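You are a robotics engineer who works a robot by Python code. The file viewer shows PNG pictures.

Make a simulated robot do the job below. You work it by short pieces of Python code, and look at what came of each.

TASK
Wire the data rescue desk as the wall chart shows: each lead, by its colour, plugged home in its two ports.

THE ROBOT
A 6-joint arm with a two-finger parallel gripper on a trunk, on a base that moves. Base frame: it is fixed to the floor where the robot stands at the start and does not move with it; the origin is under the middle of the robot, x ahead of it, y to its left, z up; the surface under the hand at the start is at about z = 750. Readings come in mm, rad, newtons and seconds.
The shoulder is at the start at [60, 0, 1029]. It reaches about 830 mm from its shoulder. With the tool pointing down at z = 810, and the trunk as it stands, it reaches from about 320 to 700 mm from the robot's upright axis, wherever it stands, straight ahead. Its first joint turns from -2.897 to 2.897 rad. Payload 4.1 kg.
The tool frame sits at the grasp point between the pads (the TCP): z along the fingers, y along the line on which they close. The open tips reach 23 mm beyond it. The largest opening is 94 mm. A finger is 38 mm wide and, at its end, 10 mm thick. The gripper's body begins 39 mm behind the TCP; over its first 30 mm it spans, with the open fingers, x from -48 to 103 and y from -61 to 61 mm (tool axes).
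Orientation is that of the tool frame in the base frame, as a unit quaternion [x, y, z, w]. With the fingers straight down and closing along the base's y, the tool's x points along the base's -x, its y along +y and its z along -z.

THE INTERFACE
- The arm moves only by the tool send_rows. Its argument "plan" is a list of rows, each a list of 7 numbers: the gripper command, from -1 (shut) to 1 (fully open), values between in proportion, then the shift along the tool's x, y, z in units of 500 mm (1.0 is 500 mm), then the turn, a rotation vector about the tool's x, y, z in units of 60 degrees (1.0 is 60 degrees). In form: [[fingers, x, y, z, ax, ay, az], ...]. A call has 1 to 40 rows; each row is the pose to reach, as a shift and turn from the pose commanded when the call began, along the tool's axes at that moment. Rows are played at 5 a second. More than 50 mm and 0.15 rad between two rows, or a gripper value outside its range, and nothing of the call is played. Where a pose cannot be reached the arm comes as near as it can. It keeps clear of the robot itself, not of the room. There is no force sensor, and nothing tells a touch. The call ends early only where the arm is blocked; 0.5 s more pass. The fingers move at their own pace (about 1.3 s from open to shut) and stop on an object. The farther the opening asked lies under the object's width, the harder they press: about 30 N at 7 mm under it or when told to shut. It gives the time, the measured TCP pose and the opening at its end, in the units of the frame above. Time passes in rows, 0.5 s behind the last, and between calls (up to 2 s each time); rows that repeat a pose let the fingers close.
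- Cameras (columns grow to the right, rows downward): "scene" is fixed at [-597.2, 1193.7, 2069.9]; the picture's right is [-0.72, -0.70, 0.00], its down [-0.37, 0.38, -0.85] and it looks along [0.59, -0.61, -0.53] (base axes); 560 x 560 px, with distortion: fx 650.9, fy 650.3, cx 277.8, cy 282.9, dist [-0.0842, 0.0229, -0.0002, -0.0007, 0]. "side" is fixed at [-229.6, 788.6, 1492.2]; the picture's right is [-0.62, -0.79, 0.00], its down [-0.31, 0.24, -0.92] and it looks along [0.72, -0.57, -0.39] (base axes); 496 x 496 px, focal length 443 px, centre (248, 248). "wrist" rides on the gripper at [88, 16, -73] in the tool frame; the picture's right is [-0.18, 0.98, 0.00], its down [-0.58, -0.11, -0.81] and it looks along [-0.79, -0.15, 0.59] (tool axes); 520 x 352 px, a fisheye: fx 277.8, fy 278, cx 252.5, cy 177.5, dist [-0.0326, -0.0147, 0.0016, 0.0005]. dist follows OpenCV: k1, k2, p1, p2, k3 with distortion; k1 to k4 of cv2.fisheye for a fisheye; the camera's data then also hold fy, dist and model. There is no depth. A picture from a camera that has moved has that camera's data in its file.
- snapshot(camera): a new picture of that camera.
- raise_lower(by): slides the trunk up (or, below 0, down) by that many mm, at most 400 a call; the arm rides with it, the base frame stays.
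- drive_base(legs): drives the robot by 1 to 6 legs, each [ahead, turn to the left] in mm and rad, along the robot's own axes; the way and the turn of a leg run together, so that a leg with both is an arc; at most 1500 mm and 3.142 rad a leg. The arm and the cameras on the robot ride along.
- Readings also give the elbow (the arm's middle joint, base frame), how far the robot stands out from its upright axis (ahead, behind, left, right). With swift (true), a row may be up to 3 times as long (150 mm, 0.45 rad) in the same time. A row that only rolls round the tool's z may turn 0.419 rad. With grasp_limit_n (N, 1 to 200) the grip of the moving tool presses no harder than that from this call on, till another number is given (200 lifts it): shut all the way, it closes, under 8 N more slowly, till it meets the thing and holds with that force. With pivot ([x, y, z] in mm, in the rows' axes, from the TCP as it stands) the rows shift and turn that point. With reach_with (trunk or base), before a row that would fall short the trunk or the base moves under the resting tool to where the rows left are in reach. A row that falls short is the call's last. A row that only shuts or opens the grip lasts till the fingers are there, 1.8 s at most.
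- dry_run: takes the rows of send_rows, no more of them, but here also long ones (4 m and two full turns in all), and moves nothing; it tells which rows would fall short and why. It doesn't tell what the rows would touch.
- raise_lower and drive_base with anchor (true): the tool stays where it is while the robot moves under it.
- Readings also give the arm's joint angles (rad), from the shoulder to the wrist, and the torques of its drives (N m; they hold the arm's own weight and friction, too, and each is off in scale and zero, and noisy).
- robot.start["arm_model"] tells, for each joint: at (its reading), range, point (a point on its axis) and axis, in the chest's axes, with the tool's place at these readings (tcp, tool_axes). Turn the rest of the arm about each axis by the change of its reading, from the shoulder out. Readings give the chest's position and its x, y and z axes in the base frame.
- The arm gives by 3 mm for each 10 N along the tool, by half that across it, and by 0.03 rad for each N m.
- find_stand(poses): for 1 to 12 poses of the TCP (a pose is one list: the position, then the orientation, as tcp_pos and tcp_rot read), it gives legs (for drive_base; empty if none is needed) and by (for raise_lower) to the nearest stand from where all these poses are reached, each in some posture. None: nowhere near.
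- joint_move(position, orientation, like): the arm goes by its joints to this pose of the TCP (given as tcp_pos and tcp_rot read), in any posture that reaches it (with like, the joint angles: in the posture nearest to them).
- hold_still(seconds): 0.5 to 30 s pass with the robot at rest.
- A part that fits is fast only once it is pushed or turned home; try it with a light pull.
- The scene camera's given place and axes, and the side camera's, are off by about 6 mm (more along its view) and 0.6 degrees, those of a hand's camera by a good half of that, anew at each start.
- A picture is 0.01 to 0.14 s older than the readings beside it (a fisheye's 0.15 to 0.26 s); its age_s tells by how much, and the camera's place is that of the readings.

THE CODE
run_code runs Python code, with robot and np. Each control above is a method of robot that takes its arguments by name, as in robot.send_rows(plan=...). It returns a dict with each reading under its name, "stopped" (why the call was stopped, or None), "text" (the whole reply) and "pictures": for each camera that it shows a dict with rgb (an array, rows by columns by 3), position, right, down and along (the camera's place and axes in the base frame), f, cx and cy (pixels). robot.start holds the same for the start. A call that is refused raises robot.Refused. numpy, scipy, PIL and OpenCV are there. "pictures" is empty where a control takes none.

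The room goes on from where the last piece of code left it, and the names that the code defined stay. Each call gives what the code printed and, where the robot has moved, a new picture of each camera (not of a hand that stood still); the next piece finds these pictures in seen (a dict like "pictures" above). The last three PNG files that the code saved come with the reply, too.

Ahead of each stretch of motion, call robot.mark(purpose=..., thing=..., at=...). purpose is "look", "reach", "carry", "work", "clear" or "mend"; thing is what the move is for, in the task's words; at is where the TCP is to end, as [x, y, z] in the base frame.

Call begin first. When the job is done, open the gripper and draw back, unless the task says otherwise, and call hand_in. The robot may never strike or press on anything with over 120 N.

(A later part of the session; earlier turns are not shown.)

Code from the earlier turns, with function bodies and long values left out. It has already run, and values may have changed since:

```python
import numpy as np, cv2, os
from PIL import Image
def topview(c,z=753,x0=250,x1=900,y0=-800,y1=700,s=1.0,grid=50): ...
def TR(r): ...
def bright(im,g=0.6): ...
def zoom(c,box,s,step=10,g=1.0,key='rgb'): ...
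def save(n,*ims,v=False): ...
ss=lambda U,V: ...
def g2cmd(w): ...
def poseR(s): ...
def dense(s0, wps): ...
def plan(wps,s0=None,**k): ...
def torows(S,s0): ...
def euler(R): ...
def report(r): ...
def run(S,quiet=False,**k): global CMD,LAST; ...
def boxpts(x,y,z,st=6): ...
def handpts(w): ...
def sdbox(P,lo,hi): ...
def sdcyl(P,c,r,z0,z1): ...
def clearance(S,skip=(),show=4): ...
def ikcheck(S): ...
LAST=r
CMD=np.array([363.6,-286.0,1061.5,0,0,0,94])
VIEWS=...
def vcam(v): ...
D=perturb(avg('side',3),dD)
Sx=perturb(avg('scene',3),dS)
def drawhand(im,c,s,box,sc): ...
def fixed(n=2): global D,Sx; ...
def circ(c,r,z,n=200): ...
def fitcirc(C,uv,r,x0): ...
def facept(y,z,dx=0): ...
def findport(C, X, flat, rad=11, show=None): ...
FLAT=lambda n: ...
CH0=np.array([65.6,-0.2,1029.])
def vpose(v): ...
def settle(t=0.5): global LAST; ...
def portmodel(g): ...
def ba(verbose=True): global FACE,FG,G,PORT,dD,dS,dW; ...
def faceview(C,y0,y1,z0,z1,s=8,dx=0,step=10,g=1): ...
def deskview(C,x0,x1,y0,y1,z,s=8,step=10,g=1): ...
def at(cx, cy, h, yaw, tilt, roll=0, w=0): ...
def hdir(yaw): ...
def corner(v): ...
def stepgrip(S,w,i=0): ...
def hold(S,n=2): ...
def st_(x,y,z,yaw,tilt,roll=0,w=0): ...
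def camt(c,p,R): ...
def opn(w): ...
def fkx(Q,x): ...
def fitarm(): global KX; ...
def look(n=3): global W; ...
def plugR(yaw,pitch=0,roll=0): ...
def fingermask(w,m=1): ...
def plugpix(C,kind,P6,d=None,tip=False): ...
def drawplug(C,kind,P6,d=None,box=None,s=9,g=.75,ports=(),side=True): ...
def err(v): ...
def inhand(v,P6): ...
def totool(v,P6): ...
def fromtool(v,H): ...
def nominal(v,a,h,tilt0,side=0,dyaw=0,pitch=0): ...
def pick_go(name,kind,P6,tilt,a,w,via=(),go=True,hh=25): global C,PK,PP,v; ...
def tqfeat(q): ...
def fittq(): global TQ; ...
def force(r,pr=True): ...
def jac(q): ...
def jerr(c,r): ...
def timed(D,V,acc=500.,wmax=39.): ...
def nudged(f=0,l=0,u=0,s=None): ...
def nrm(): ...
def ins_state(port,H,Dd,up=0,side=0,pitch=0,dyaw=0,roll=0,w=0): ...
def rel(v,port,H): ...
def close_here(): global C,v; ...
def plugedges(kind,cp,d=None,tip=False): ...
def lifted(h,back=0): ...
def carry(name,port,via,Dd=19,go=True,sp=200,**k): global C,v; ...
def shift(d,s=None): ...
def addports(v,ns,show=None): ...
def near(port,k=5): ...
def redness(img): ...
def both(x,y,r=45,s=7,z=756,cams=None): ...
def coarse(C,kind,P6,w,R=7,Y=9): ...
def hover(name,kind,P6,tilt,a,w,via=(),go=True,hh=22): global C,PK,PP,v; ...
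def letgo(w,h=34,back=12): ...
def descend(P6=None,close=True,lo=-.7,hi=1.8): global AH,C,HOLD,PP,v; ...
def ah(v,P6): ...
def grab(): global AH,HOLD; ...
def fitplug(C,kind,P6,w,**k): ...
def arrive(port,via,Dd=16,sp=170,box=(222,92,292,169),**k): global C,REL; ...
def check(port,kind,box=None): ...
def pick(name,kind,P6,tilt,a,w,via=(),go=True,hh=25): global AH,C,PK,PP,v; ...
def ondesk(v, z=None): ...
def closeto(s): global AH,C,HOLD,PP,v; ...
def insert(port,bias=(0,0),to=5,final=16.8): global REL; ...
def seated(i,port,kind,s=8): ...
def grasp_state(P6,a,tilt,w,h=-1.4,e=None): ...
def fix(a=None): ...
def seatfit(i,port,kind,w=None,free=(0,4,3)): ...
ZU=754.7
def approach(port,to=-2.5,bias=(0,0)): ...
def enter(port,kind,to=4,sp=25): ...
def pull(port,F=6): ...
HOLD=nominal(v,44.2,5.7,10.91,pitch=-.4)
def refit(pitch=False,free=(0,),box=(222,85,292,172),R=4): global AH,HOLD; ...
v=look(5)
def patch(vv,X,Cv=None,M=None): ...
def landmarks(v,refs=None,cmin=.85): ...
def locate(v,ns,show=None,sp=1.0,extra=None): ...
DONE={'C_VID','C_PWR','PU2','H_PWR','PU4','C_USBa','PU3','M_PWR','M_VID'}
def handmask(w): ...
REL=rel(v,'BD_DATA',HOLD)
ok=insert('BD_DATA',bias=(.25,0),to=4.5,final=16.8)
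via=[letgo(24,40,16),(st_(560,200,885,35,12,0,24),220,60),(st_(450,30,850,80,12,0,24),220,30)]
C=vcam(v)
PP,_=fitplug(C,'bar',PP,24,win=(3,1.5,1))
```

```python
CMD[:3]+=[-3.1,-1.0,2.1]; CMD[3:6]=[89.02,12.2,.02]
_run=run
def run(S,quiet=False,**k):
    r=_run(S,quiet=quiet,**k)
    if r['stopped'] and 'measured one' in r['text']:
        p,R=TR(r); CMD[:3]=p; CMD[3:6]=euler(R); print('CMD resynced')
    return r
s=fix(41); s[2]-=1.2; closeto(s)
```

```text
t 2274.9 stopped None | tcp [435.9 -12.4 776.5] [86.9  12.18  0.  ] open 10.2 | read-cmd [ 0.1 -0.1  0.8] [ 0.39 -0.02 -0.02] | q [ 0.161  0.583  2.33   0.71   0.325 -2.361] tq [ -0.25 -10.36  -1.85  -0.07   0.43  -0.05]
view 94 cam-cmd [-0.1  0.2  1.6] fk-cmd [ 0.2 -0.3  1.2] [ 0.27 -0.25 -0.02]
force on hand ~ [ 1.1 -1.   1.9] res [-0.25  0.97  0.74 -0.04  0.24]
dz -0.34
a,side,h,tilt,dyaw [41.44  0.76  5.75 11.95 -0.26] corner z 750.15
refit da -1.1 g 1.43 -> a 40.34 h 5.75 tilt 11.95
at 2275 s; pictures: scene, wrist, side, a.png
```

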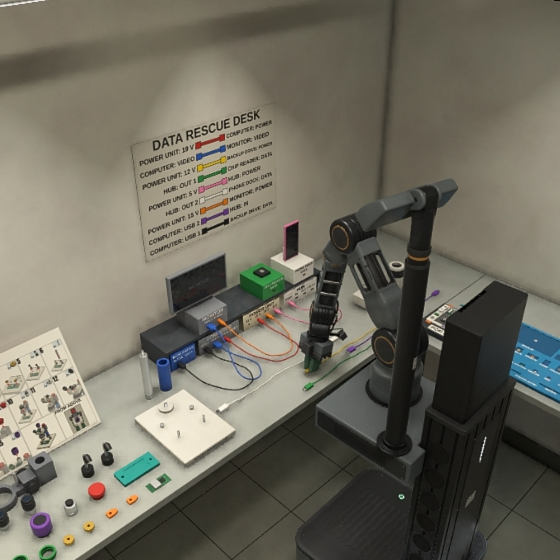

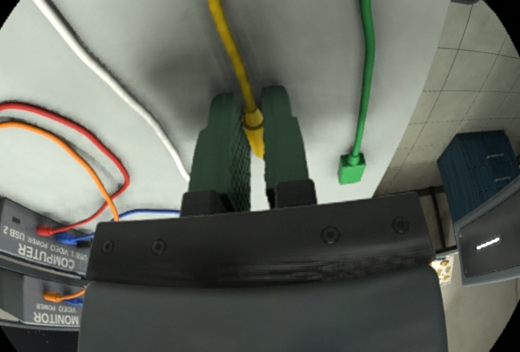

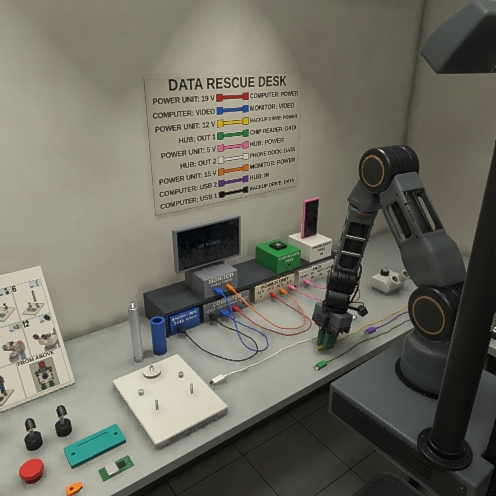

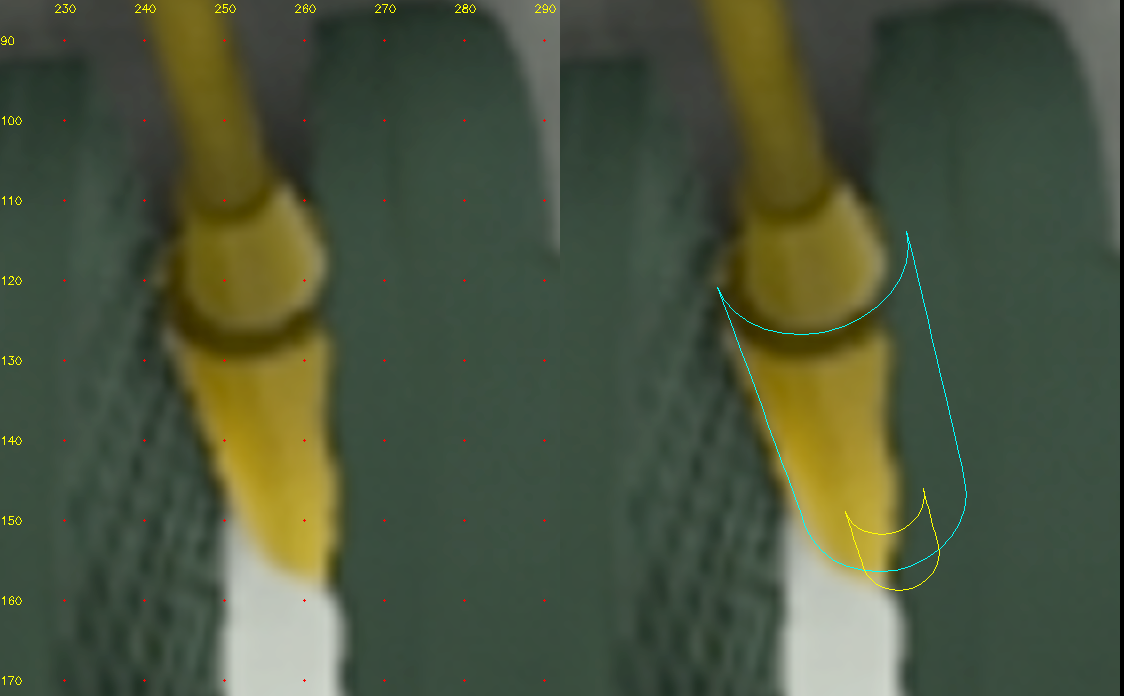

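```python
HOLD=nominal(v,41.6,5.7,11.95)
via=[(st_(437,5,812,87,12),110,20),(st_(450,215,830,70,12),190,60),(st_(580,245,838,18,12),170,45),(st_(650,236,807,1,12),150,20)]
carry('yellow lead','BD_PWR',via,Dd=16,go=False); clearance([ins_state('BD_PWR',HOLD,0)])
BOX=(222,92,292,172); arrive('BD_PWR',via,sp=120,box=BOX)
```

```text
clear: [(('finger', 'table'), 5.6, 0), (('bulge', 'shelf'), 17.1, 19), (('finger', 'lower'), 20.3, 19), (('rail', 'shelf'), 21.9, 19)] rows 20
ik err 0.0 qmin [-0.51  0.43  1.11 -0.15  0.33 -2.32] qmax [0.15 1.1  2.37 0.69 0.75 0.55] maxstep [0.12 0.1  0.15 0.1  0.06 0.29]
clear: [(('finger', 'lower'), 4.3, 0), (('rail', 'shelf'), 7.2, 0), (('finger', 'shelf'), 10.0, 0), (('rail', 'monbase'), 11.4, 0)] rows 1
clear: [(('finger', 'table'), 5.4, 0), (('bulge', 'shelf'), 17.1, 20), (('finger', 'lower'), 20.3, 20), (('rail', 'shelf'), 21.9, 20)] rows 21
ik err 0.0 qmin [-0.51  0.43  1.11 -0.14  0.33 -2.32] qmax [0.15 1.1  2.37 0.69 0.75 0.55] maxstep [0.12 0.08 0.12 0.1  0.05 0.28]
t 2280.1 stopped None | tcp [699.6 234.4 790.7] [-1.24 11.94  0.25] open 10.2 | read-cmd [ 0.2  0.4 -1.3] [ 0.33 -0.01  0.25] | q [-0.41   1.1    1.114 -0.124  0.742  0.517] tq [-5.000e-02 -1.983e+01 -6.790e+00 -2.400e-01 -1.900e-01 -1.000e-02]
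view 95 cam-cmd [-0.8  0.4 -0.1] fk-cmd [ 0.3 -0.1 -0.9] [ 0.26 -0.14  0.17]
C_USBb [1.01 0.01] | PU1 x | 
located: dp [-0.42 -0.34  0.22] dr [-0. -0. -0.] ports 1 [[-0.0, -0.0]] labels 4 rms 0.02
tip rel. port: along -7.16 left -0.21 up -0.78 | yaw 0.25 pitch -0.14 roll 0.17
force on hand ~ [ 0.2 -0.1 -0.5] res [-0.05 -0.35 -0.07  0.05 -0.01]
at 2280 s; pictures: scene, wrist, side, a.png, b.png
```

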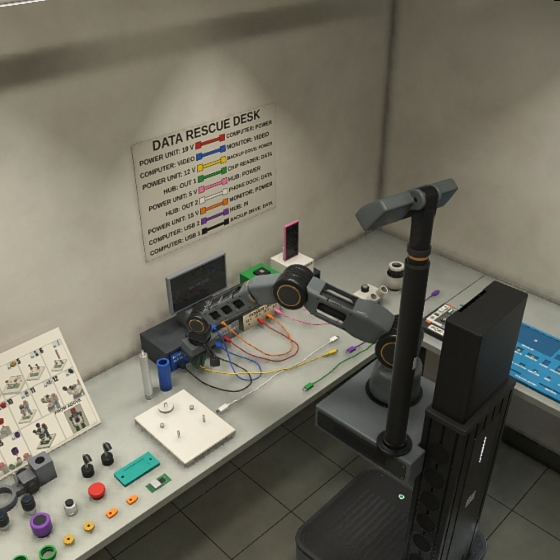

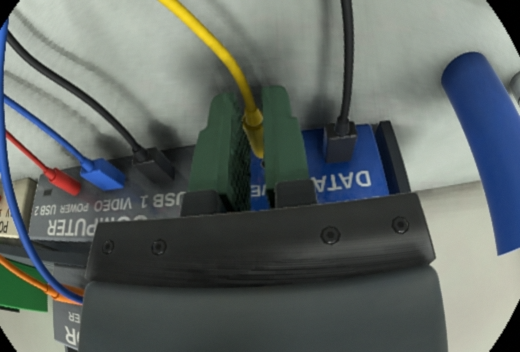

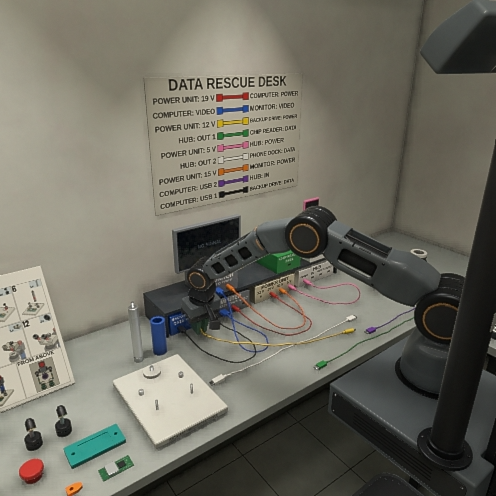

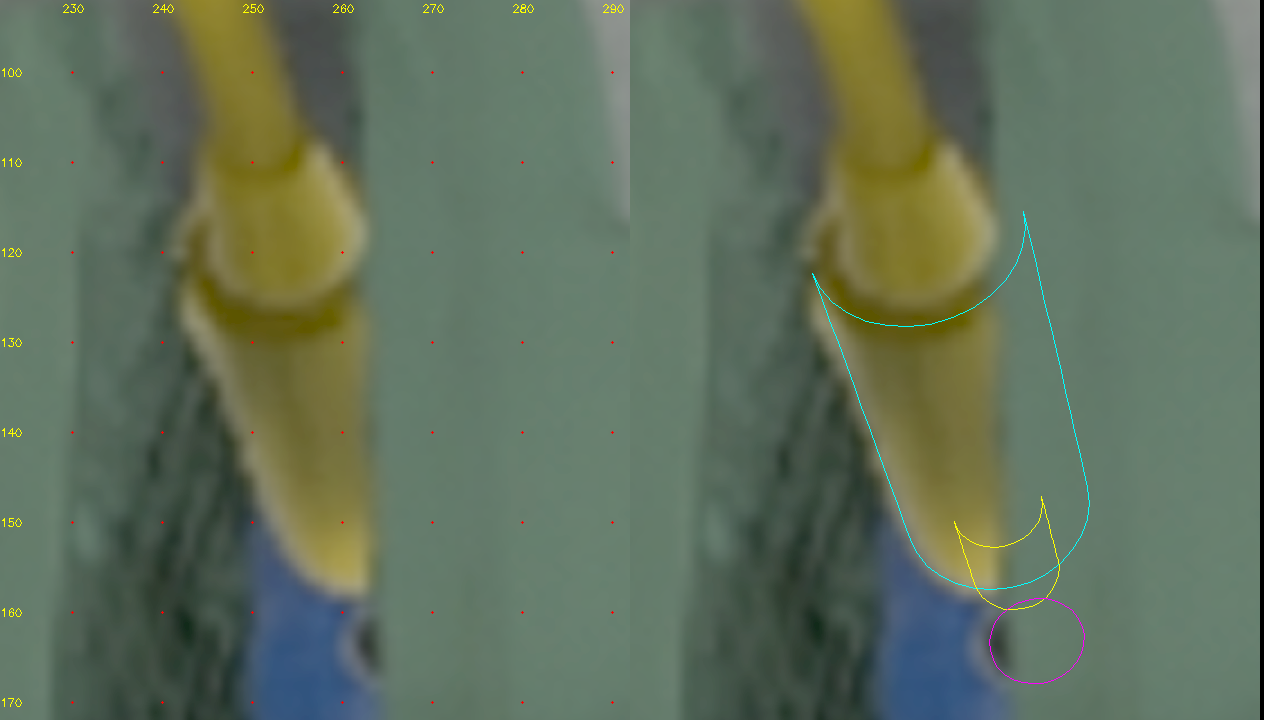

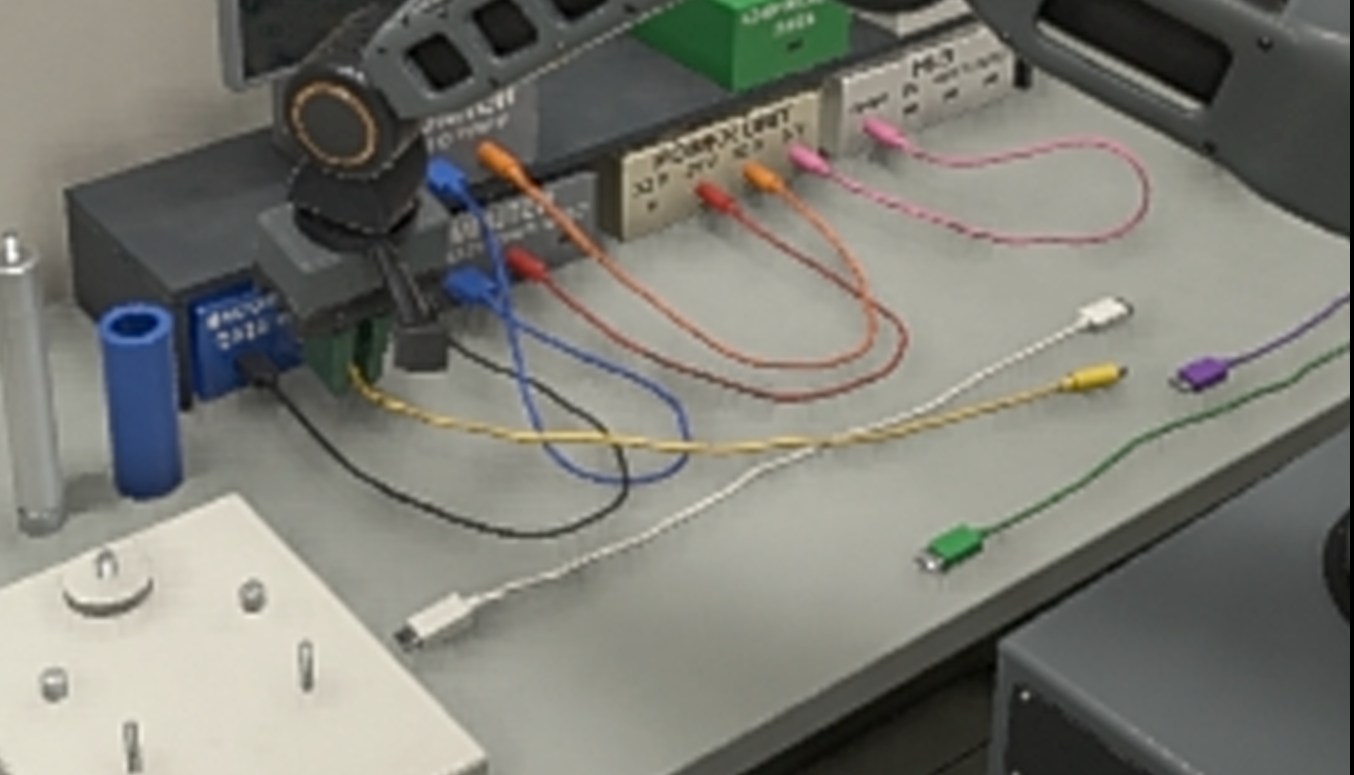

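```python
def insert(port,bias=(0,0),to=5,final=16.8,lift=0):
    global REL
    kind=PK['kind']; REL=REL-[0,bias[0],bias[1]]
    enter(port,kind,to=to); f=-force(LAST,False)@nrm(); i=len(VIEWS)-1
    if not(REL[0]>1.3 and f<10.5): print('NOT ENTERED?'); return False
    run(plan([(shift([final-to,0,lift]),20,0)]),quiet=True); check(port,kind); f=-force(LAST,False)@nrm()
    if not(REL[0]>7.4 and f>14): print('NOT HOME?'); return False
    a=REL[0]; pull(port); print('HOME' if REL[0]>a-.6 else 'CAME OUT?'); DONE.add(port)
    save('a.png',np.array(Image.open('a.png')),*[zoom(VIEWS[k]['c'],(240,BOX[3]-45,278,BOX[3]+32),9,10,.55) for k in (i+1,i+2)]); return True
insert('BD_PWR',bias=(-.1,.3),lift=.4)
fixed(4); save('b.png',*both(440,-120,60,5.5))
```

```text
t 2281.6 stopped None | tcp [709.  233.1 793. ] [-1.37 11.48  0.14] open 10.0 | read-cmd [-2.5 -0.7 -0.1] [ 0.21 -0.47  0.14] | q [-0.403  1.136  1.037 -0.113  0.789  0.497] tq [ 1.100e+00 -2.147e+01 -9.460e+00 -5.800e-01 -1.390e+00 -1.000e-02]
view 96 cam-cmd [-3.7  1.  -0.2] fk-cmd [-1.8  0.5 -0.9] [ 0.35 -0.57  0.11]
C_USBb [ 2.91 -0.02] | 
located: dp [-1.22 -0.95  0.72] dr [-0.   -0.   -0.01] ports 1 [[-0.0, -0.0]] labels 4 rms 0.05
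tip rel. port: along 1.99 left -0.21 up 0.54 | yaw 0.34 pitch -0.57 roll 0.11
force on hand ~ [-7.5 -1.1 -0.1] res [ 1.1  -1.68 -2.6  -0.29 -1.22]
t 2283.0 stopped None | tcp [714.3 234.5 794.6] [-1.39 10.67 -0.1 ] open 10.1 | read-cmd [-9.   1.   1.1] [ 0.18 -1.28 -0.1 ] | q [-0.398  1.173  0.963 -0.103  0.84   0.485] tq [  4.28 -23.94 -13.75  -1.42  -4.2   -0.09]
view 97 cam-cmd [-9.8  0.5  0.9] fk-cmd [-6.4  1.1 -1.8] [ 0.16 -1.41 -0.06]
C_USBb x | 
located: dp [-1.69 -1.2   1.44] dr [-0.   -0.   -0.01] ports 0 [] labels 5 rms 0.11
tip rel. port: along 8.32 left -0.19 up 0.22 | yaw 0.15 pitch -1.41 roll -0.06
force on hand ~ [-25.1  -2.6   2.9] res [ 4.28 -3.89 -6.8  -1.12 -4.05]
t 2284.3 stopped None | tcp [714.2 234.  792. ] [-1.1  12.06  0.46] open 10.1 | read-cmd [ 2.2  0.2 -1.5] [0.47 0.11 0.46] | q [-0.4    1.143  1.021 -0.113  0.784  0.492] tq [  0.05 -19.99  -6.34  -0.21   0.88   0.1 ]
view 98 cam-cmd [ 2.6 -0.1 -0.5] fk-cmd [ 2.6  0.6 -0.2] [0.49 0.15 0.4 ]
C_USBb [2.32 1.22] | 
located: dp [-0.92 -0.76 -0.59] dr [ 0.01  0.   -0.01] ports 1 [[-0.0, -0.0]] labels 5 rms 0.14
tip rel. port: along 7.4 left 0.41 up 0.74 | yaw 0.48 pitch 0.15 roll 0.41
force on hand ~ [ 5.6  2.2 -3. ] res [ 0.05 -0.12  0.58  0.08  1.07]
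CAME OUT?
at 2284 s; pictures: scene, wrist, side, a.png, b.png
```

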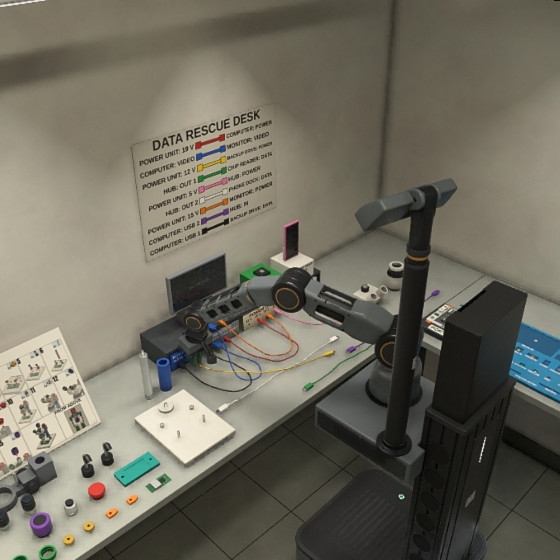

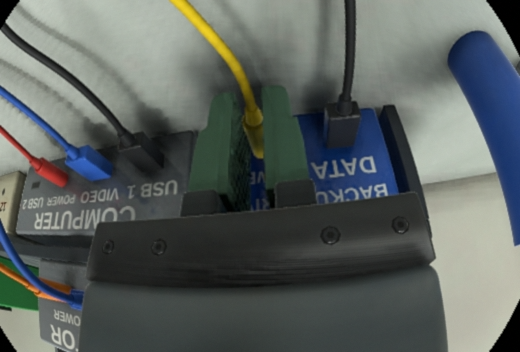

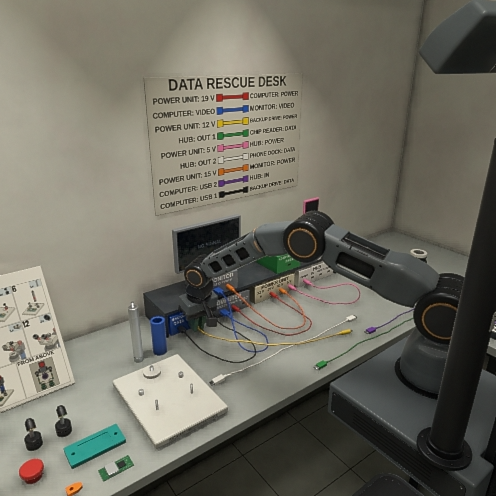

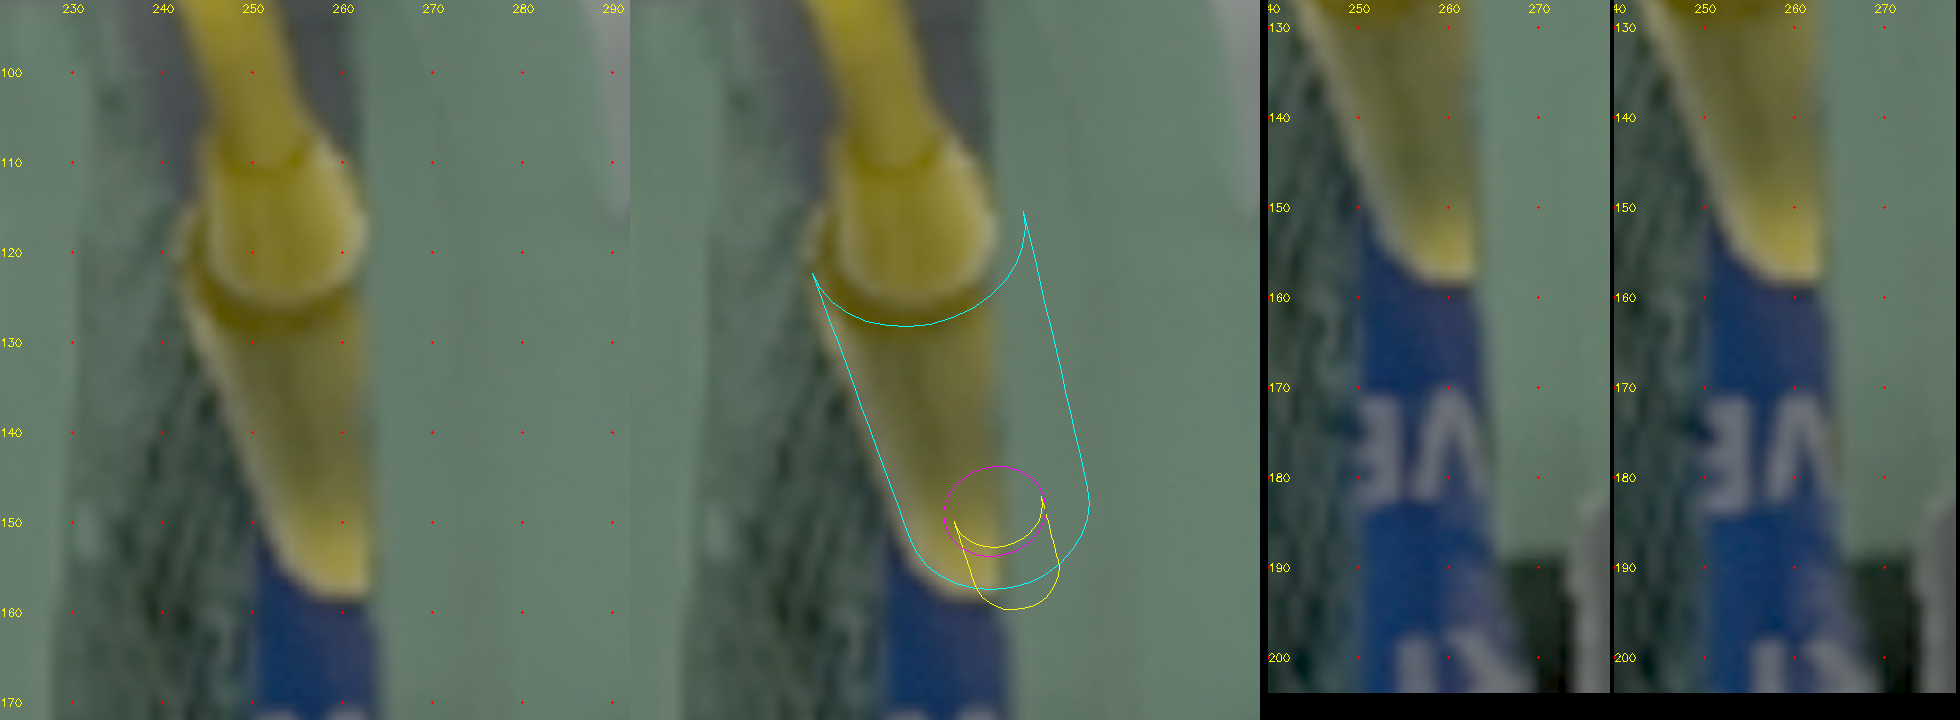

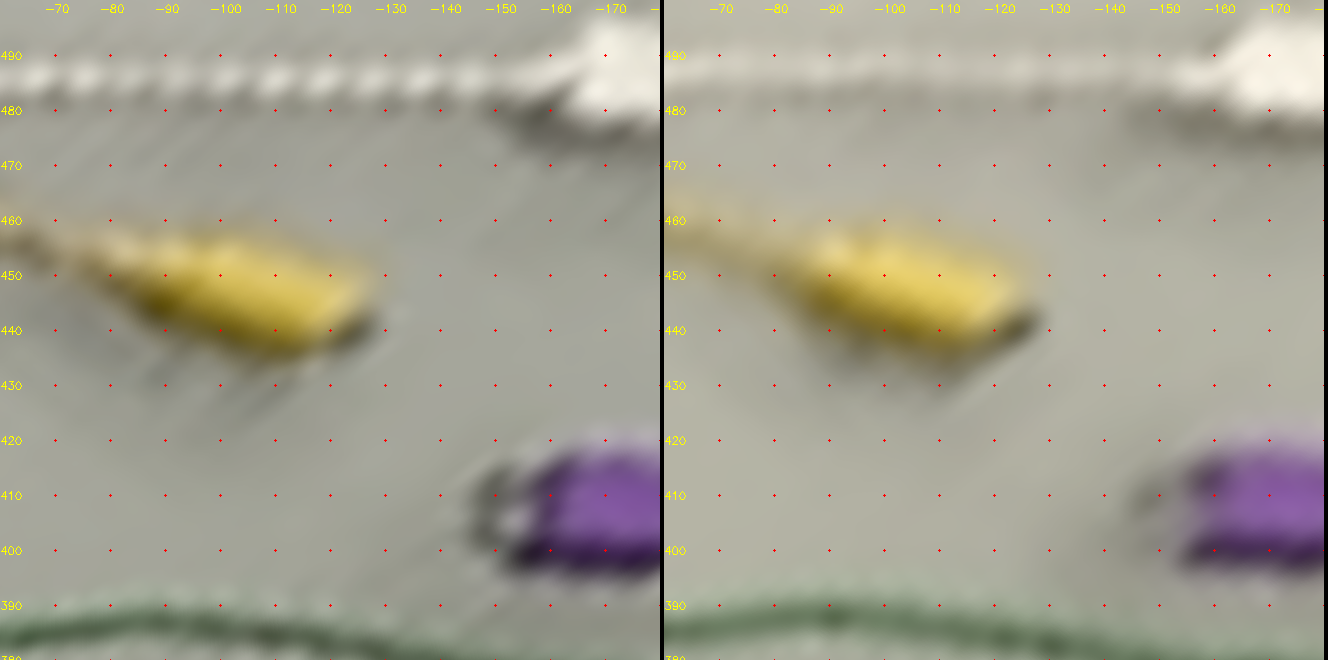

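```python
via=[letgo(24,44,14),(st_(590,170,905,-25,12,0,24),220,60),(st_(465,-70,860,-95,12,0,24),220,30)]
S=pick('yellow lead','bar',[441,-119,755.9,-103,0,0],12,40,24,via=via,go=False)
```

```text
clear: [(('finger', 'lower'), 10.6, 0), (('finger', 'shelf'), 13.9, 0), (('rail', 'monbase'), 17.6, 0), (('rail', 'shelf'), 19.2, 0)] rows 19
ik err 0.0 qmin [-0.41  0.36  1.06 -0.65  0.35  0.51] qmax [ 0.18  1.11  2.27 -0.12  0.8   2.24] maxstep [0.07 0.14 0.2  0.08 0.08 0.15]
at 2285 s; pictures: scene, wrist, side
```

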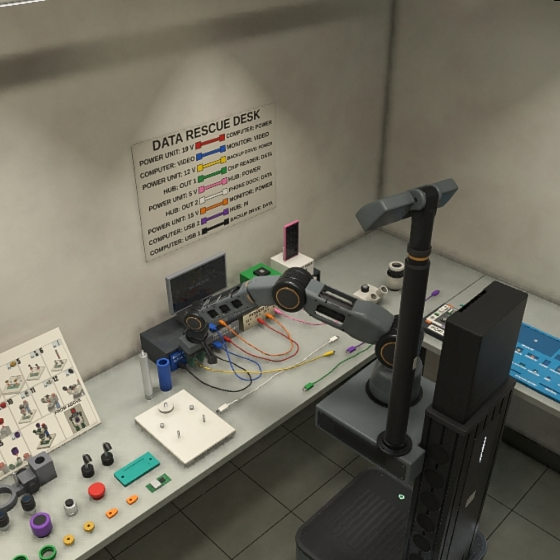

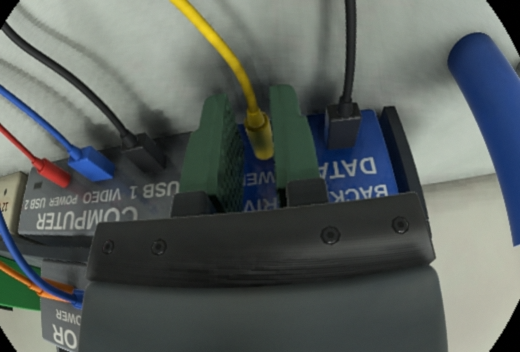

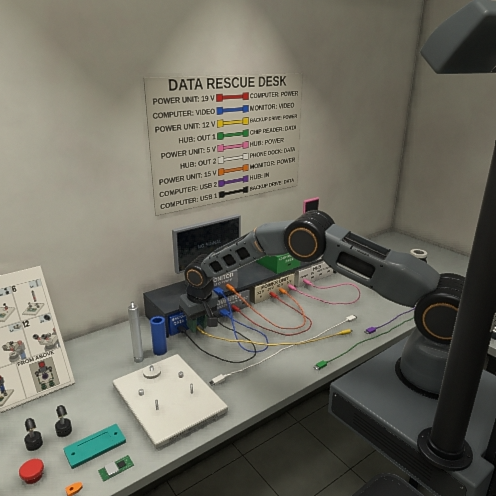

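```python
via=[via[0],(st_(585,195,908,-22,12,0,24),220,60),(st_(465,-70,860,-95,12,0,24),220,30)]
pick('yellow lead','bar',[442,-119,755.9,-103,0,0],12,40,24,via=via)
ondesk(v); C=vcam(v); PP,_=fitplug(C,'bar',PP,24,win=(3,1.5,1)); AH=ah(v,PP); save('a.png',drawplug(C,'bar',PP,s=9))
```

```text
clear: [(('finger', 'lower'), 10.6, 0), (('finger', 'shelf'), 13.9, 0), (('rail', 'monbase'), 17.7, 0), (('rail', 'shelf'), 19.4, 0)] rows 19
ik err 0.0 qmin [-0.44  0.36  1.06 -0.64  0.35  0.51] qmax [ 0.18  1.11  2.27 -0.12  0.8   2.24] maxstep [0.08 0.15 0.2  0.08 0.08 0.16]
t 2289.7 stopped None | tcp [449.9 -95.7 776.4] [-1.0264e+02  1.1340e+01  3.0000e-02] open 24.2 | read-cmd [ 2.  -2.2  1.6] [ 0.36 -0.66  0.03] | q [ 0.18   0.611  2.25  -0.62   0.349  2.204] tq [ 0.71 -9.85 -1.52 -0.17  0.31 -0.05]
view 99 cam-cmd [ 1.  -2.1  1.6] fk-cmd [ 0.5 -2.1  2.4] [ 0.35 -0.48  0.08]
force on hand ~ [1.6 1.3 5.7] res [0.71 2.13 1.45 0.09 0.16]
plug [ 441.26 -119.95  755.9  -106.17    0.      0.  ] {} {'sidea': (8, 0.66), 'sideb': (12, -0.28), 'front': (14, -0.01)}
a,side,h,tilt,dyaw [39.34 -1.69  5.01 11.52 -3.52] corner z 750.89
dz -0.74
plug [ 441.6  -118.74  755.9  -106.76    0.      0.  ] {} {'sidea': (9, 0.77), 'sideb': (11, -0.29), 'front': (14, -0.03)}
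a,side,h,tilt,dyaw [38.09 -1.63  5.75 11.52 -4.11] corner z 750.15
at 2290 s; pictures: scene, wrist, side, a.png
```

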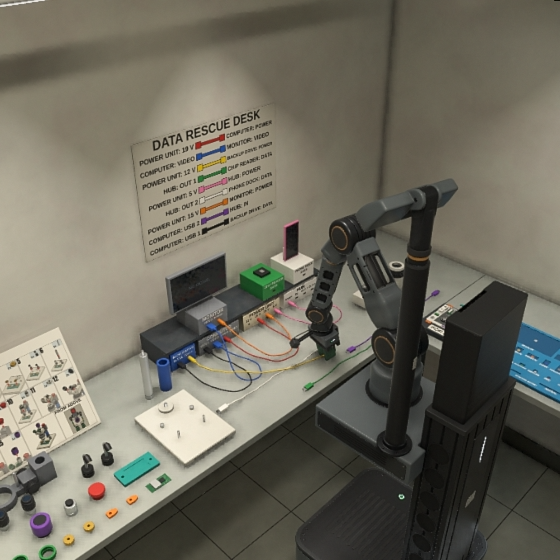

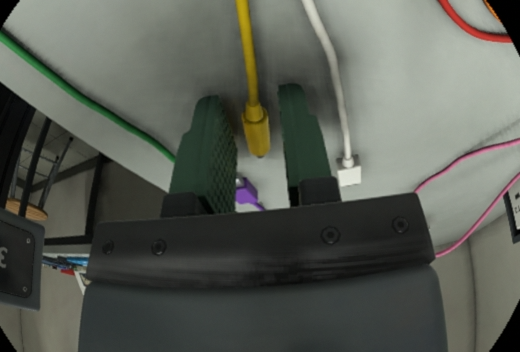

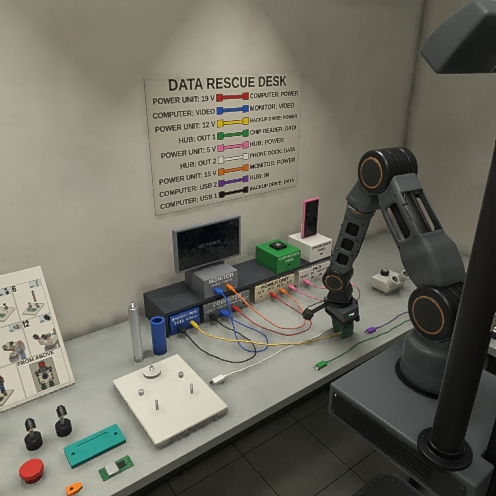

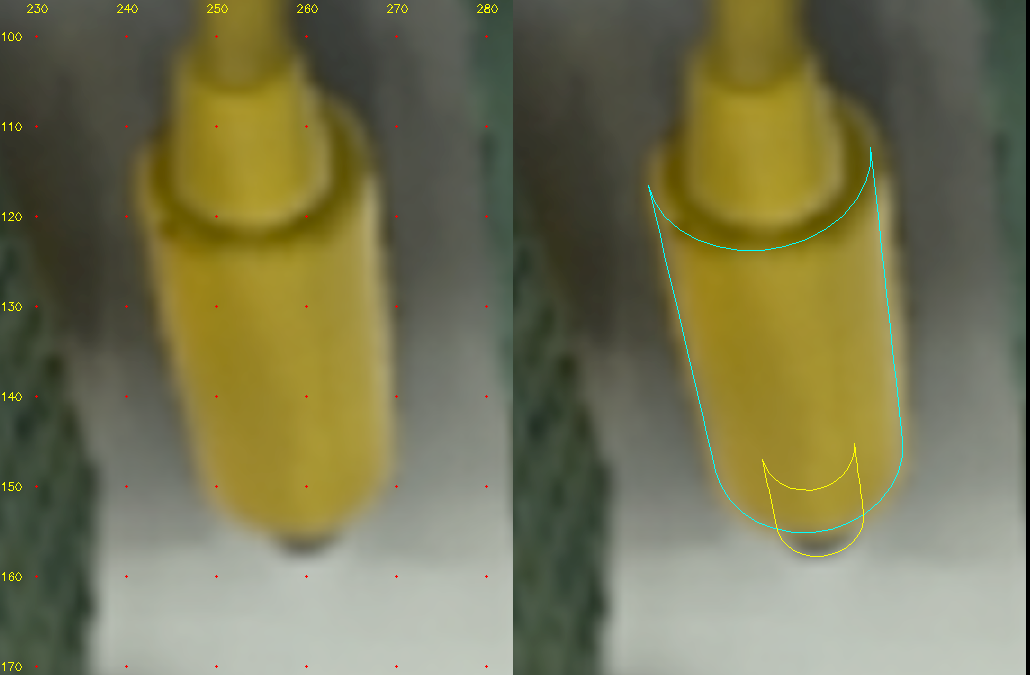

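```python
AH[4]=-5.0; s=fix(40.3); s[2]+=.3; closeto(s); Image.open('a.png').save('c.png'); assert 38.5<AH[0]<43.5
HOLD=nominal(v,AH[0]+1.3,5.7,AH[3])
via=[(st_(455,-88,825,-100,12),110,20),(st_(545,-55,865,-50,12),180,45),(st_(640,-28,835,-4,12),150,25)]
arrive('PU1',via,sp=120,box=BOX)
```

```text
t 2291.3 stopped None | tcp [450.4 -93.4 776.5] [-1.0799e+02  1.1750e+01 -3.0000e-02] open 10.5 | read-cmd [ 1.3 -1.9  1.4] [ 0.01 -0.25 -0.03] | q [ 0.173  0.618  2.234 -0.578  0.379  2.262] tq [  0.02 -10.86  -2.26  -0.17   0.08   0.  ]
view 100 cam-cmd [ 1.6 -1.1  1.1] fk-cmd [-0.1 -2.5  2. ] [-0.08 -0.14 -0.12]
force on hand ~ [ 0.4 -0.3  3.6] res [ 0.02  1.23  0.75  0.1  -0.09]
dz -0.56
a,side,h,tilt,dyaw [39.75  0.71  5.75 11.86  1.32] corner z 750.15
refit da 1.0 g 1.41 -> a 40.75 h 5.75 tilt 11.86
clear: [(('finger', 'table'), 5.7, 0), (('bulge', 'shelf'), 17.1, 19), (('finger', 'lower'), 20.9, 19), (('rail', 'shelf'), 22.3, 19)] rows 20
ik err 0.0 qmin [ 0.04  0.45  1.45 -0.57  0.39 -0.02] qmax [0.17 0.93 2.26 0.01 0.55 2.24] maxstep [0.02 0.07 0.08 0.06 0.03 0.18]
t 2296.2 stopped None | tcp [691.6 -25.1 792.5] [-1.61 11.71  0.05] open 10.3 | read-cmd [-0.2 -1.5  0.5] [-0.03 -0.15  0.05] | q [ 0.045  0.935  1.447  0.009  0.553 -0.024] tq [  0.23 -18.27  -6.26  -0.16  -0.22   0.03]
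view 101 cam-cmd [-0.5 -1.3 -0.4] fk-cmd [ 0.8 -0.7  0.2] [-0.03 -0.02  0.06]
C_USBb [0.68 0.94] | CHIP x | 
located: dp [-0.28 -0.74 -0.79] dr [-0.01  0.   -0.  ] ports 1 [[-0.0, -0.0]] labels 15 rms 0.08
tip rel. port: along -6.49 left -1.39 up -0.58 | yaw -0.03 pitch -0.02 roll 0.06
force on hand ~ [ 0.   0.4 -0.8] res [ 0.23 -0.46 -0.28 -0.03 -0.02]
at 2296 s; pictures: scene, wrist, side, c.png, a.png, b.png
```

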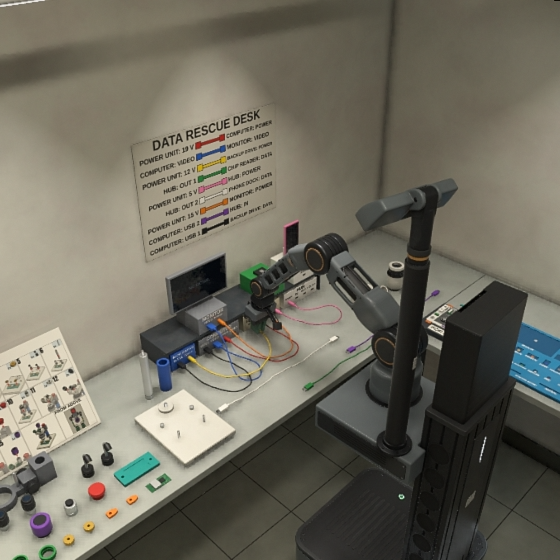

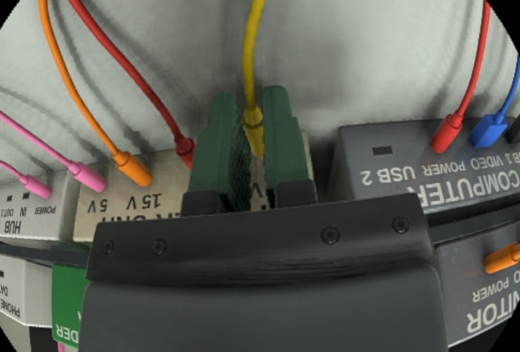

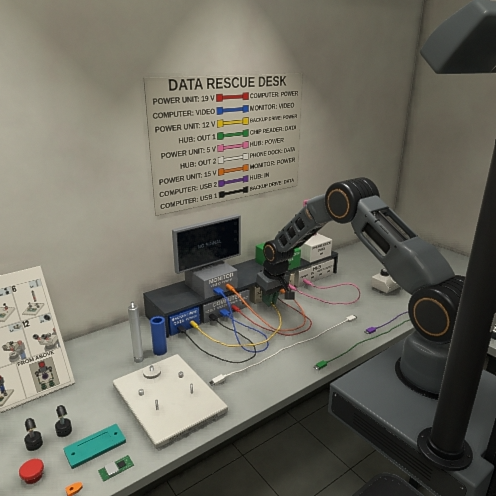

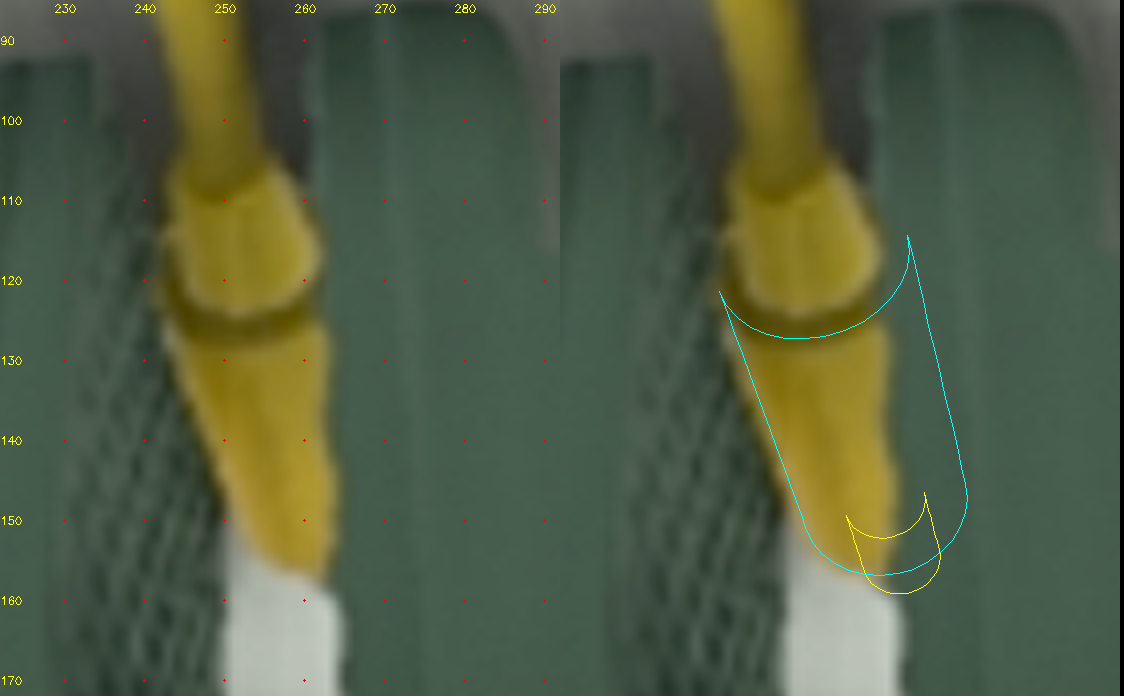

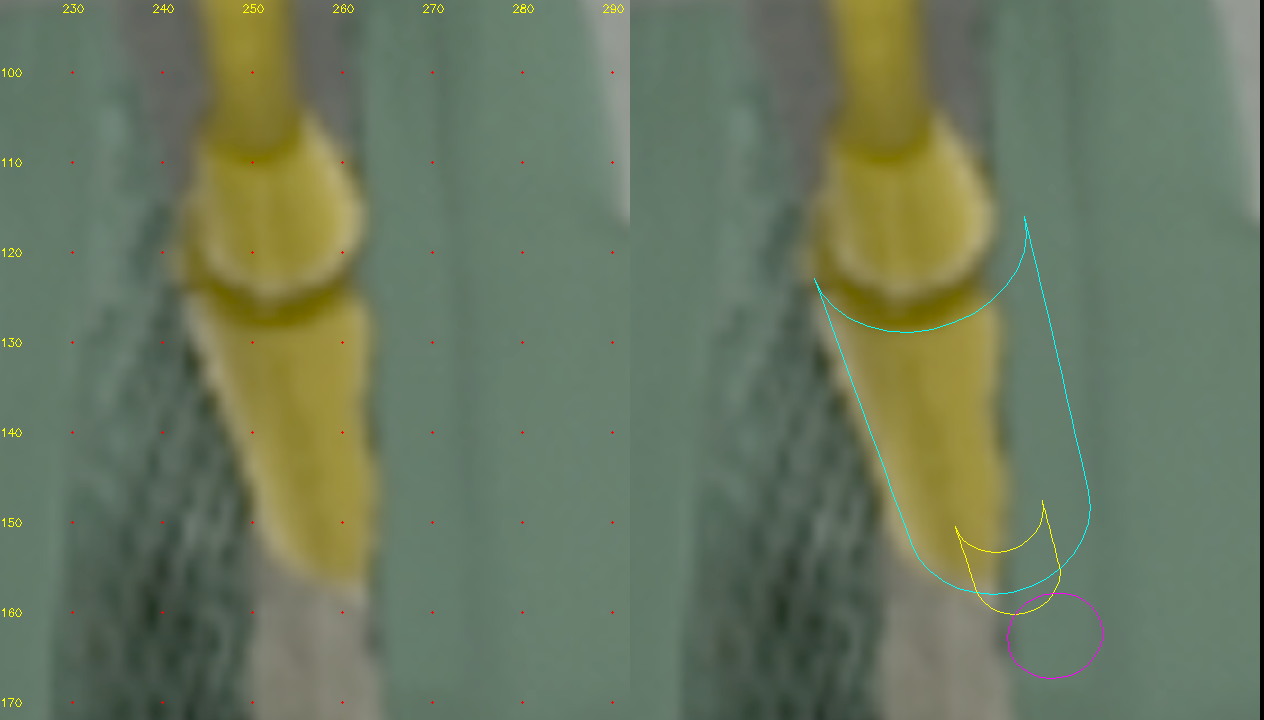

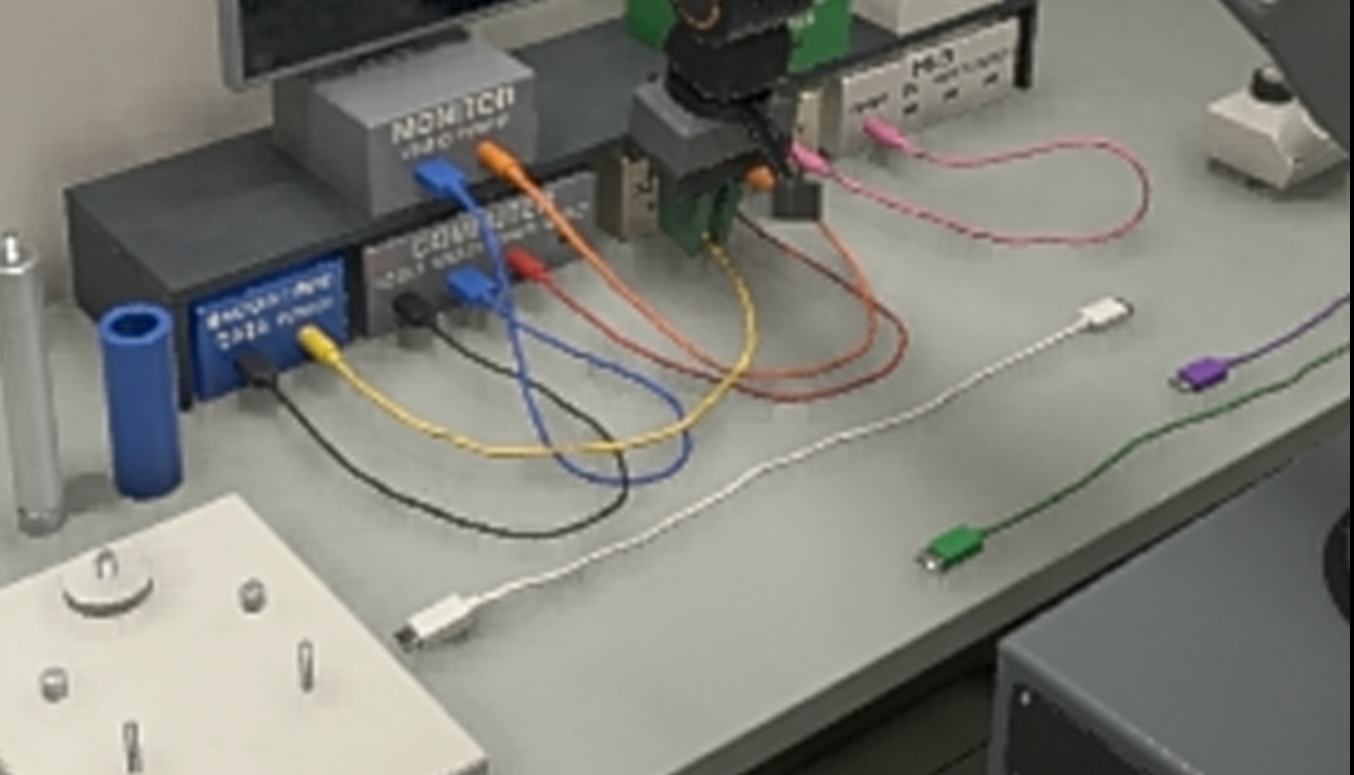

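```python
insert('PU1',bias=(.1,.4),lift=.3)
Cv=vcam(VIEWS[61]); Pu,_=fitplug(Cv,'usb',coarse(Cv,'usb',[405,-159,ZU,90,0,0],15),15,win=(2,1.5,1)); save('b.png',drawplug(Cv,'usb',Pu,s=5))
fixed(4); save('c.png',bright(topview(Sx,754,330,800,-720,420,1.3),.85),bright(topview(D,754,330,800,-720,420,1.3),.85),v=True)
```

```text
t 2297.8 stopped None | tcp [702.9 -22.8 793.7] [-1.85 11.71 -0.04] open 10.2 | read-cmd [-0.4 -0.3  0.7] [-0.27 -0.15 -0.04] | q [ 0.04   0.962  1.389  0.002  0.586 -0.012] tq [-9.700e-01 -1.901e+01 -7.510e+00  1.000e-02 -7.700e-01 -3.000e-02]
view 102 cam-cmd [-0.8 -1.4  0.1] fk-cmd [-0.2 -0.  -0.2] [-0.12 -0.14 -0.06]
C_USBb [0.86 0.69] | CHIP x | 
located: dp [-0.64 -1.08 -0.41] dr [ 0.01  0.   -0.02] ports 1 [[0.0, 0.0]] labels 14 rms 0.44
tip rel. port: along 3.63 left 0.26 up 0.3 | yaw -0.15 pitch -0.14 roll -0.05
force on hand ~ [-3.4 -1.5 -0.2] res [-0.97 -0.88 -1.38  0.14 -0.57]
t 2299.3 stopped None | tcp [710.1 -23.9 792.7] [-1.74 10.91 -0.18] open 10.2 | read-cmd [-5.  -1.1 -0.6] [-0.17 -0.95 -0.18] | q [ 0.04   0.991  1.332  0.002  0.628 -0.012] tq [ -1.28 -20.73 -12.14   0.11  -3.29  -0.09]
view 103 cam-cmd [-5.7 -0.  -1.4] fk-cmd [-4.4  0.1 -1.6] [-0.12 -0.94 -0.04]
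C_USBb [ 0.83 -0.41] | CHIP [ 2.29 -1.19] | 
located: dp [-1.05 -1.17  1.01] dr [-0.02  0.   -0.02] ports 2 [[-0.0, 0.1], [0.0, 0.2]] labels 14 rms 0.23
tip rel. port: along 10.55 left 0.11 up 0.09 | yaw -0.14 pitch -0.95 roll -0.07
force on hand ~ [-18.7  -1.5   3.6] res [-1.28 -2.3  -5.92  0.24 -3.11]
t 2300.5 stopped None | tcp [709.7 -23.8 792.2] [-1.86 11.95 -0.15] open 10.2 | read-cmd [ 3.6 -1.2 -1.1] [-0.29  0.09 -0.15] | q [ 0.04   0.977  1.36   0.     0.595 -0.009] tq [ -1.67 -17.98  -5.72   0.16   0.34  -0.12]
view 104 cam-cmd [ 2.6 -0.9 -0.5] fk-cmd [ 3.  -0.4 -0.7] [-0.21  0.14 -0.11]
C_USBb [1.06 0.24] | CHIP [0.61 0.33] | 
located: dp [ 0.2 -0.9 -0.4] dr [-0.01  0.   -0.03] ports 2 [[-0.1, 0.0], [0.1, 0.1]] labels 14 rms 0.29
tip rel. port: along 10.58 left 0.13 up 0.23 | yaw -0.24 pitch 0.14 roll -0.11
force on hand ~ [ 2.6 -3.  -0.9] res [-1.67  0.32  0.48  0.29  0.54]
HOME
plug [ 408.05 -159.3   754.7    85.7     0.      0.  ] {} {'rear': (10, 0.18), 'front': (12, 0.02), 'sidea': (12, 0.15), 'posta': (4, -0.44), 'lowa': (12, -0.15), 'fposta': (3, -0.18), 'sideb': (12, -0.16)}
at 2300 s; pictures: scene, wrist, side, a.png, b.png, c.png
```

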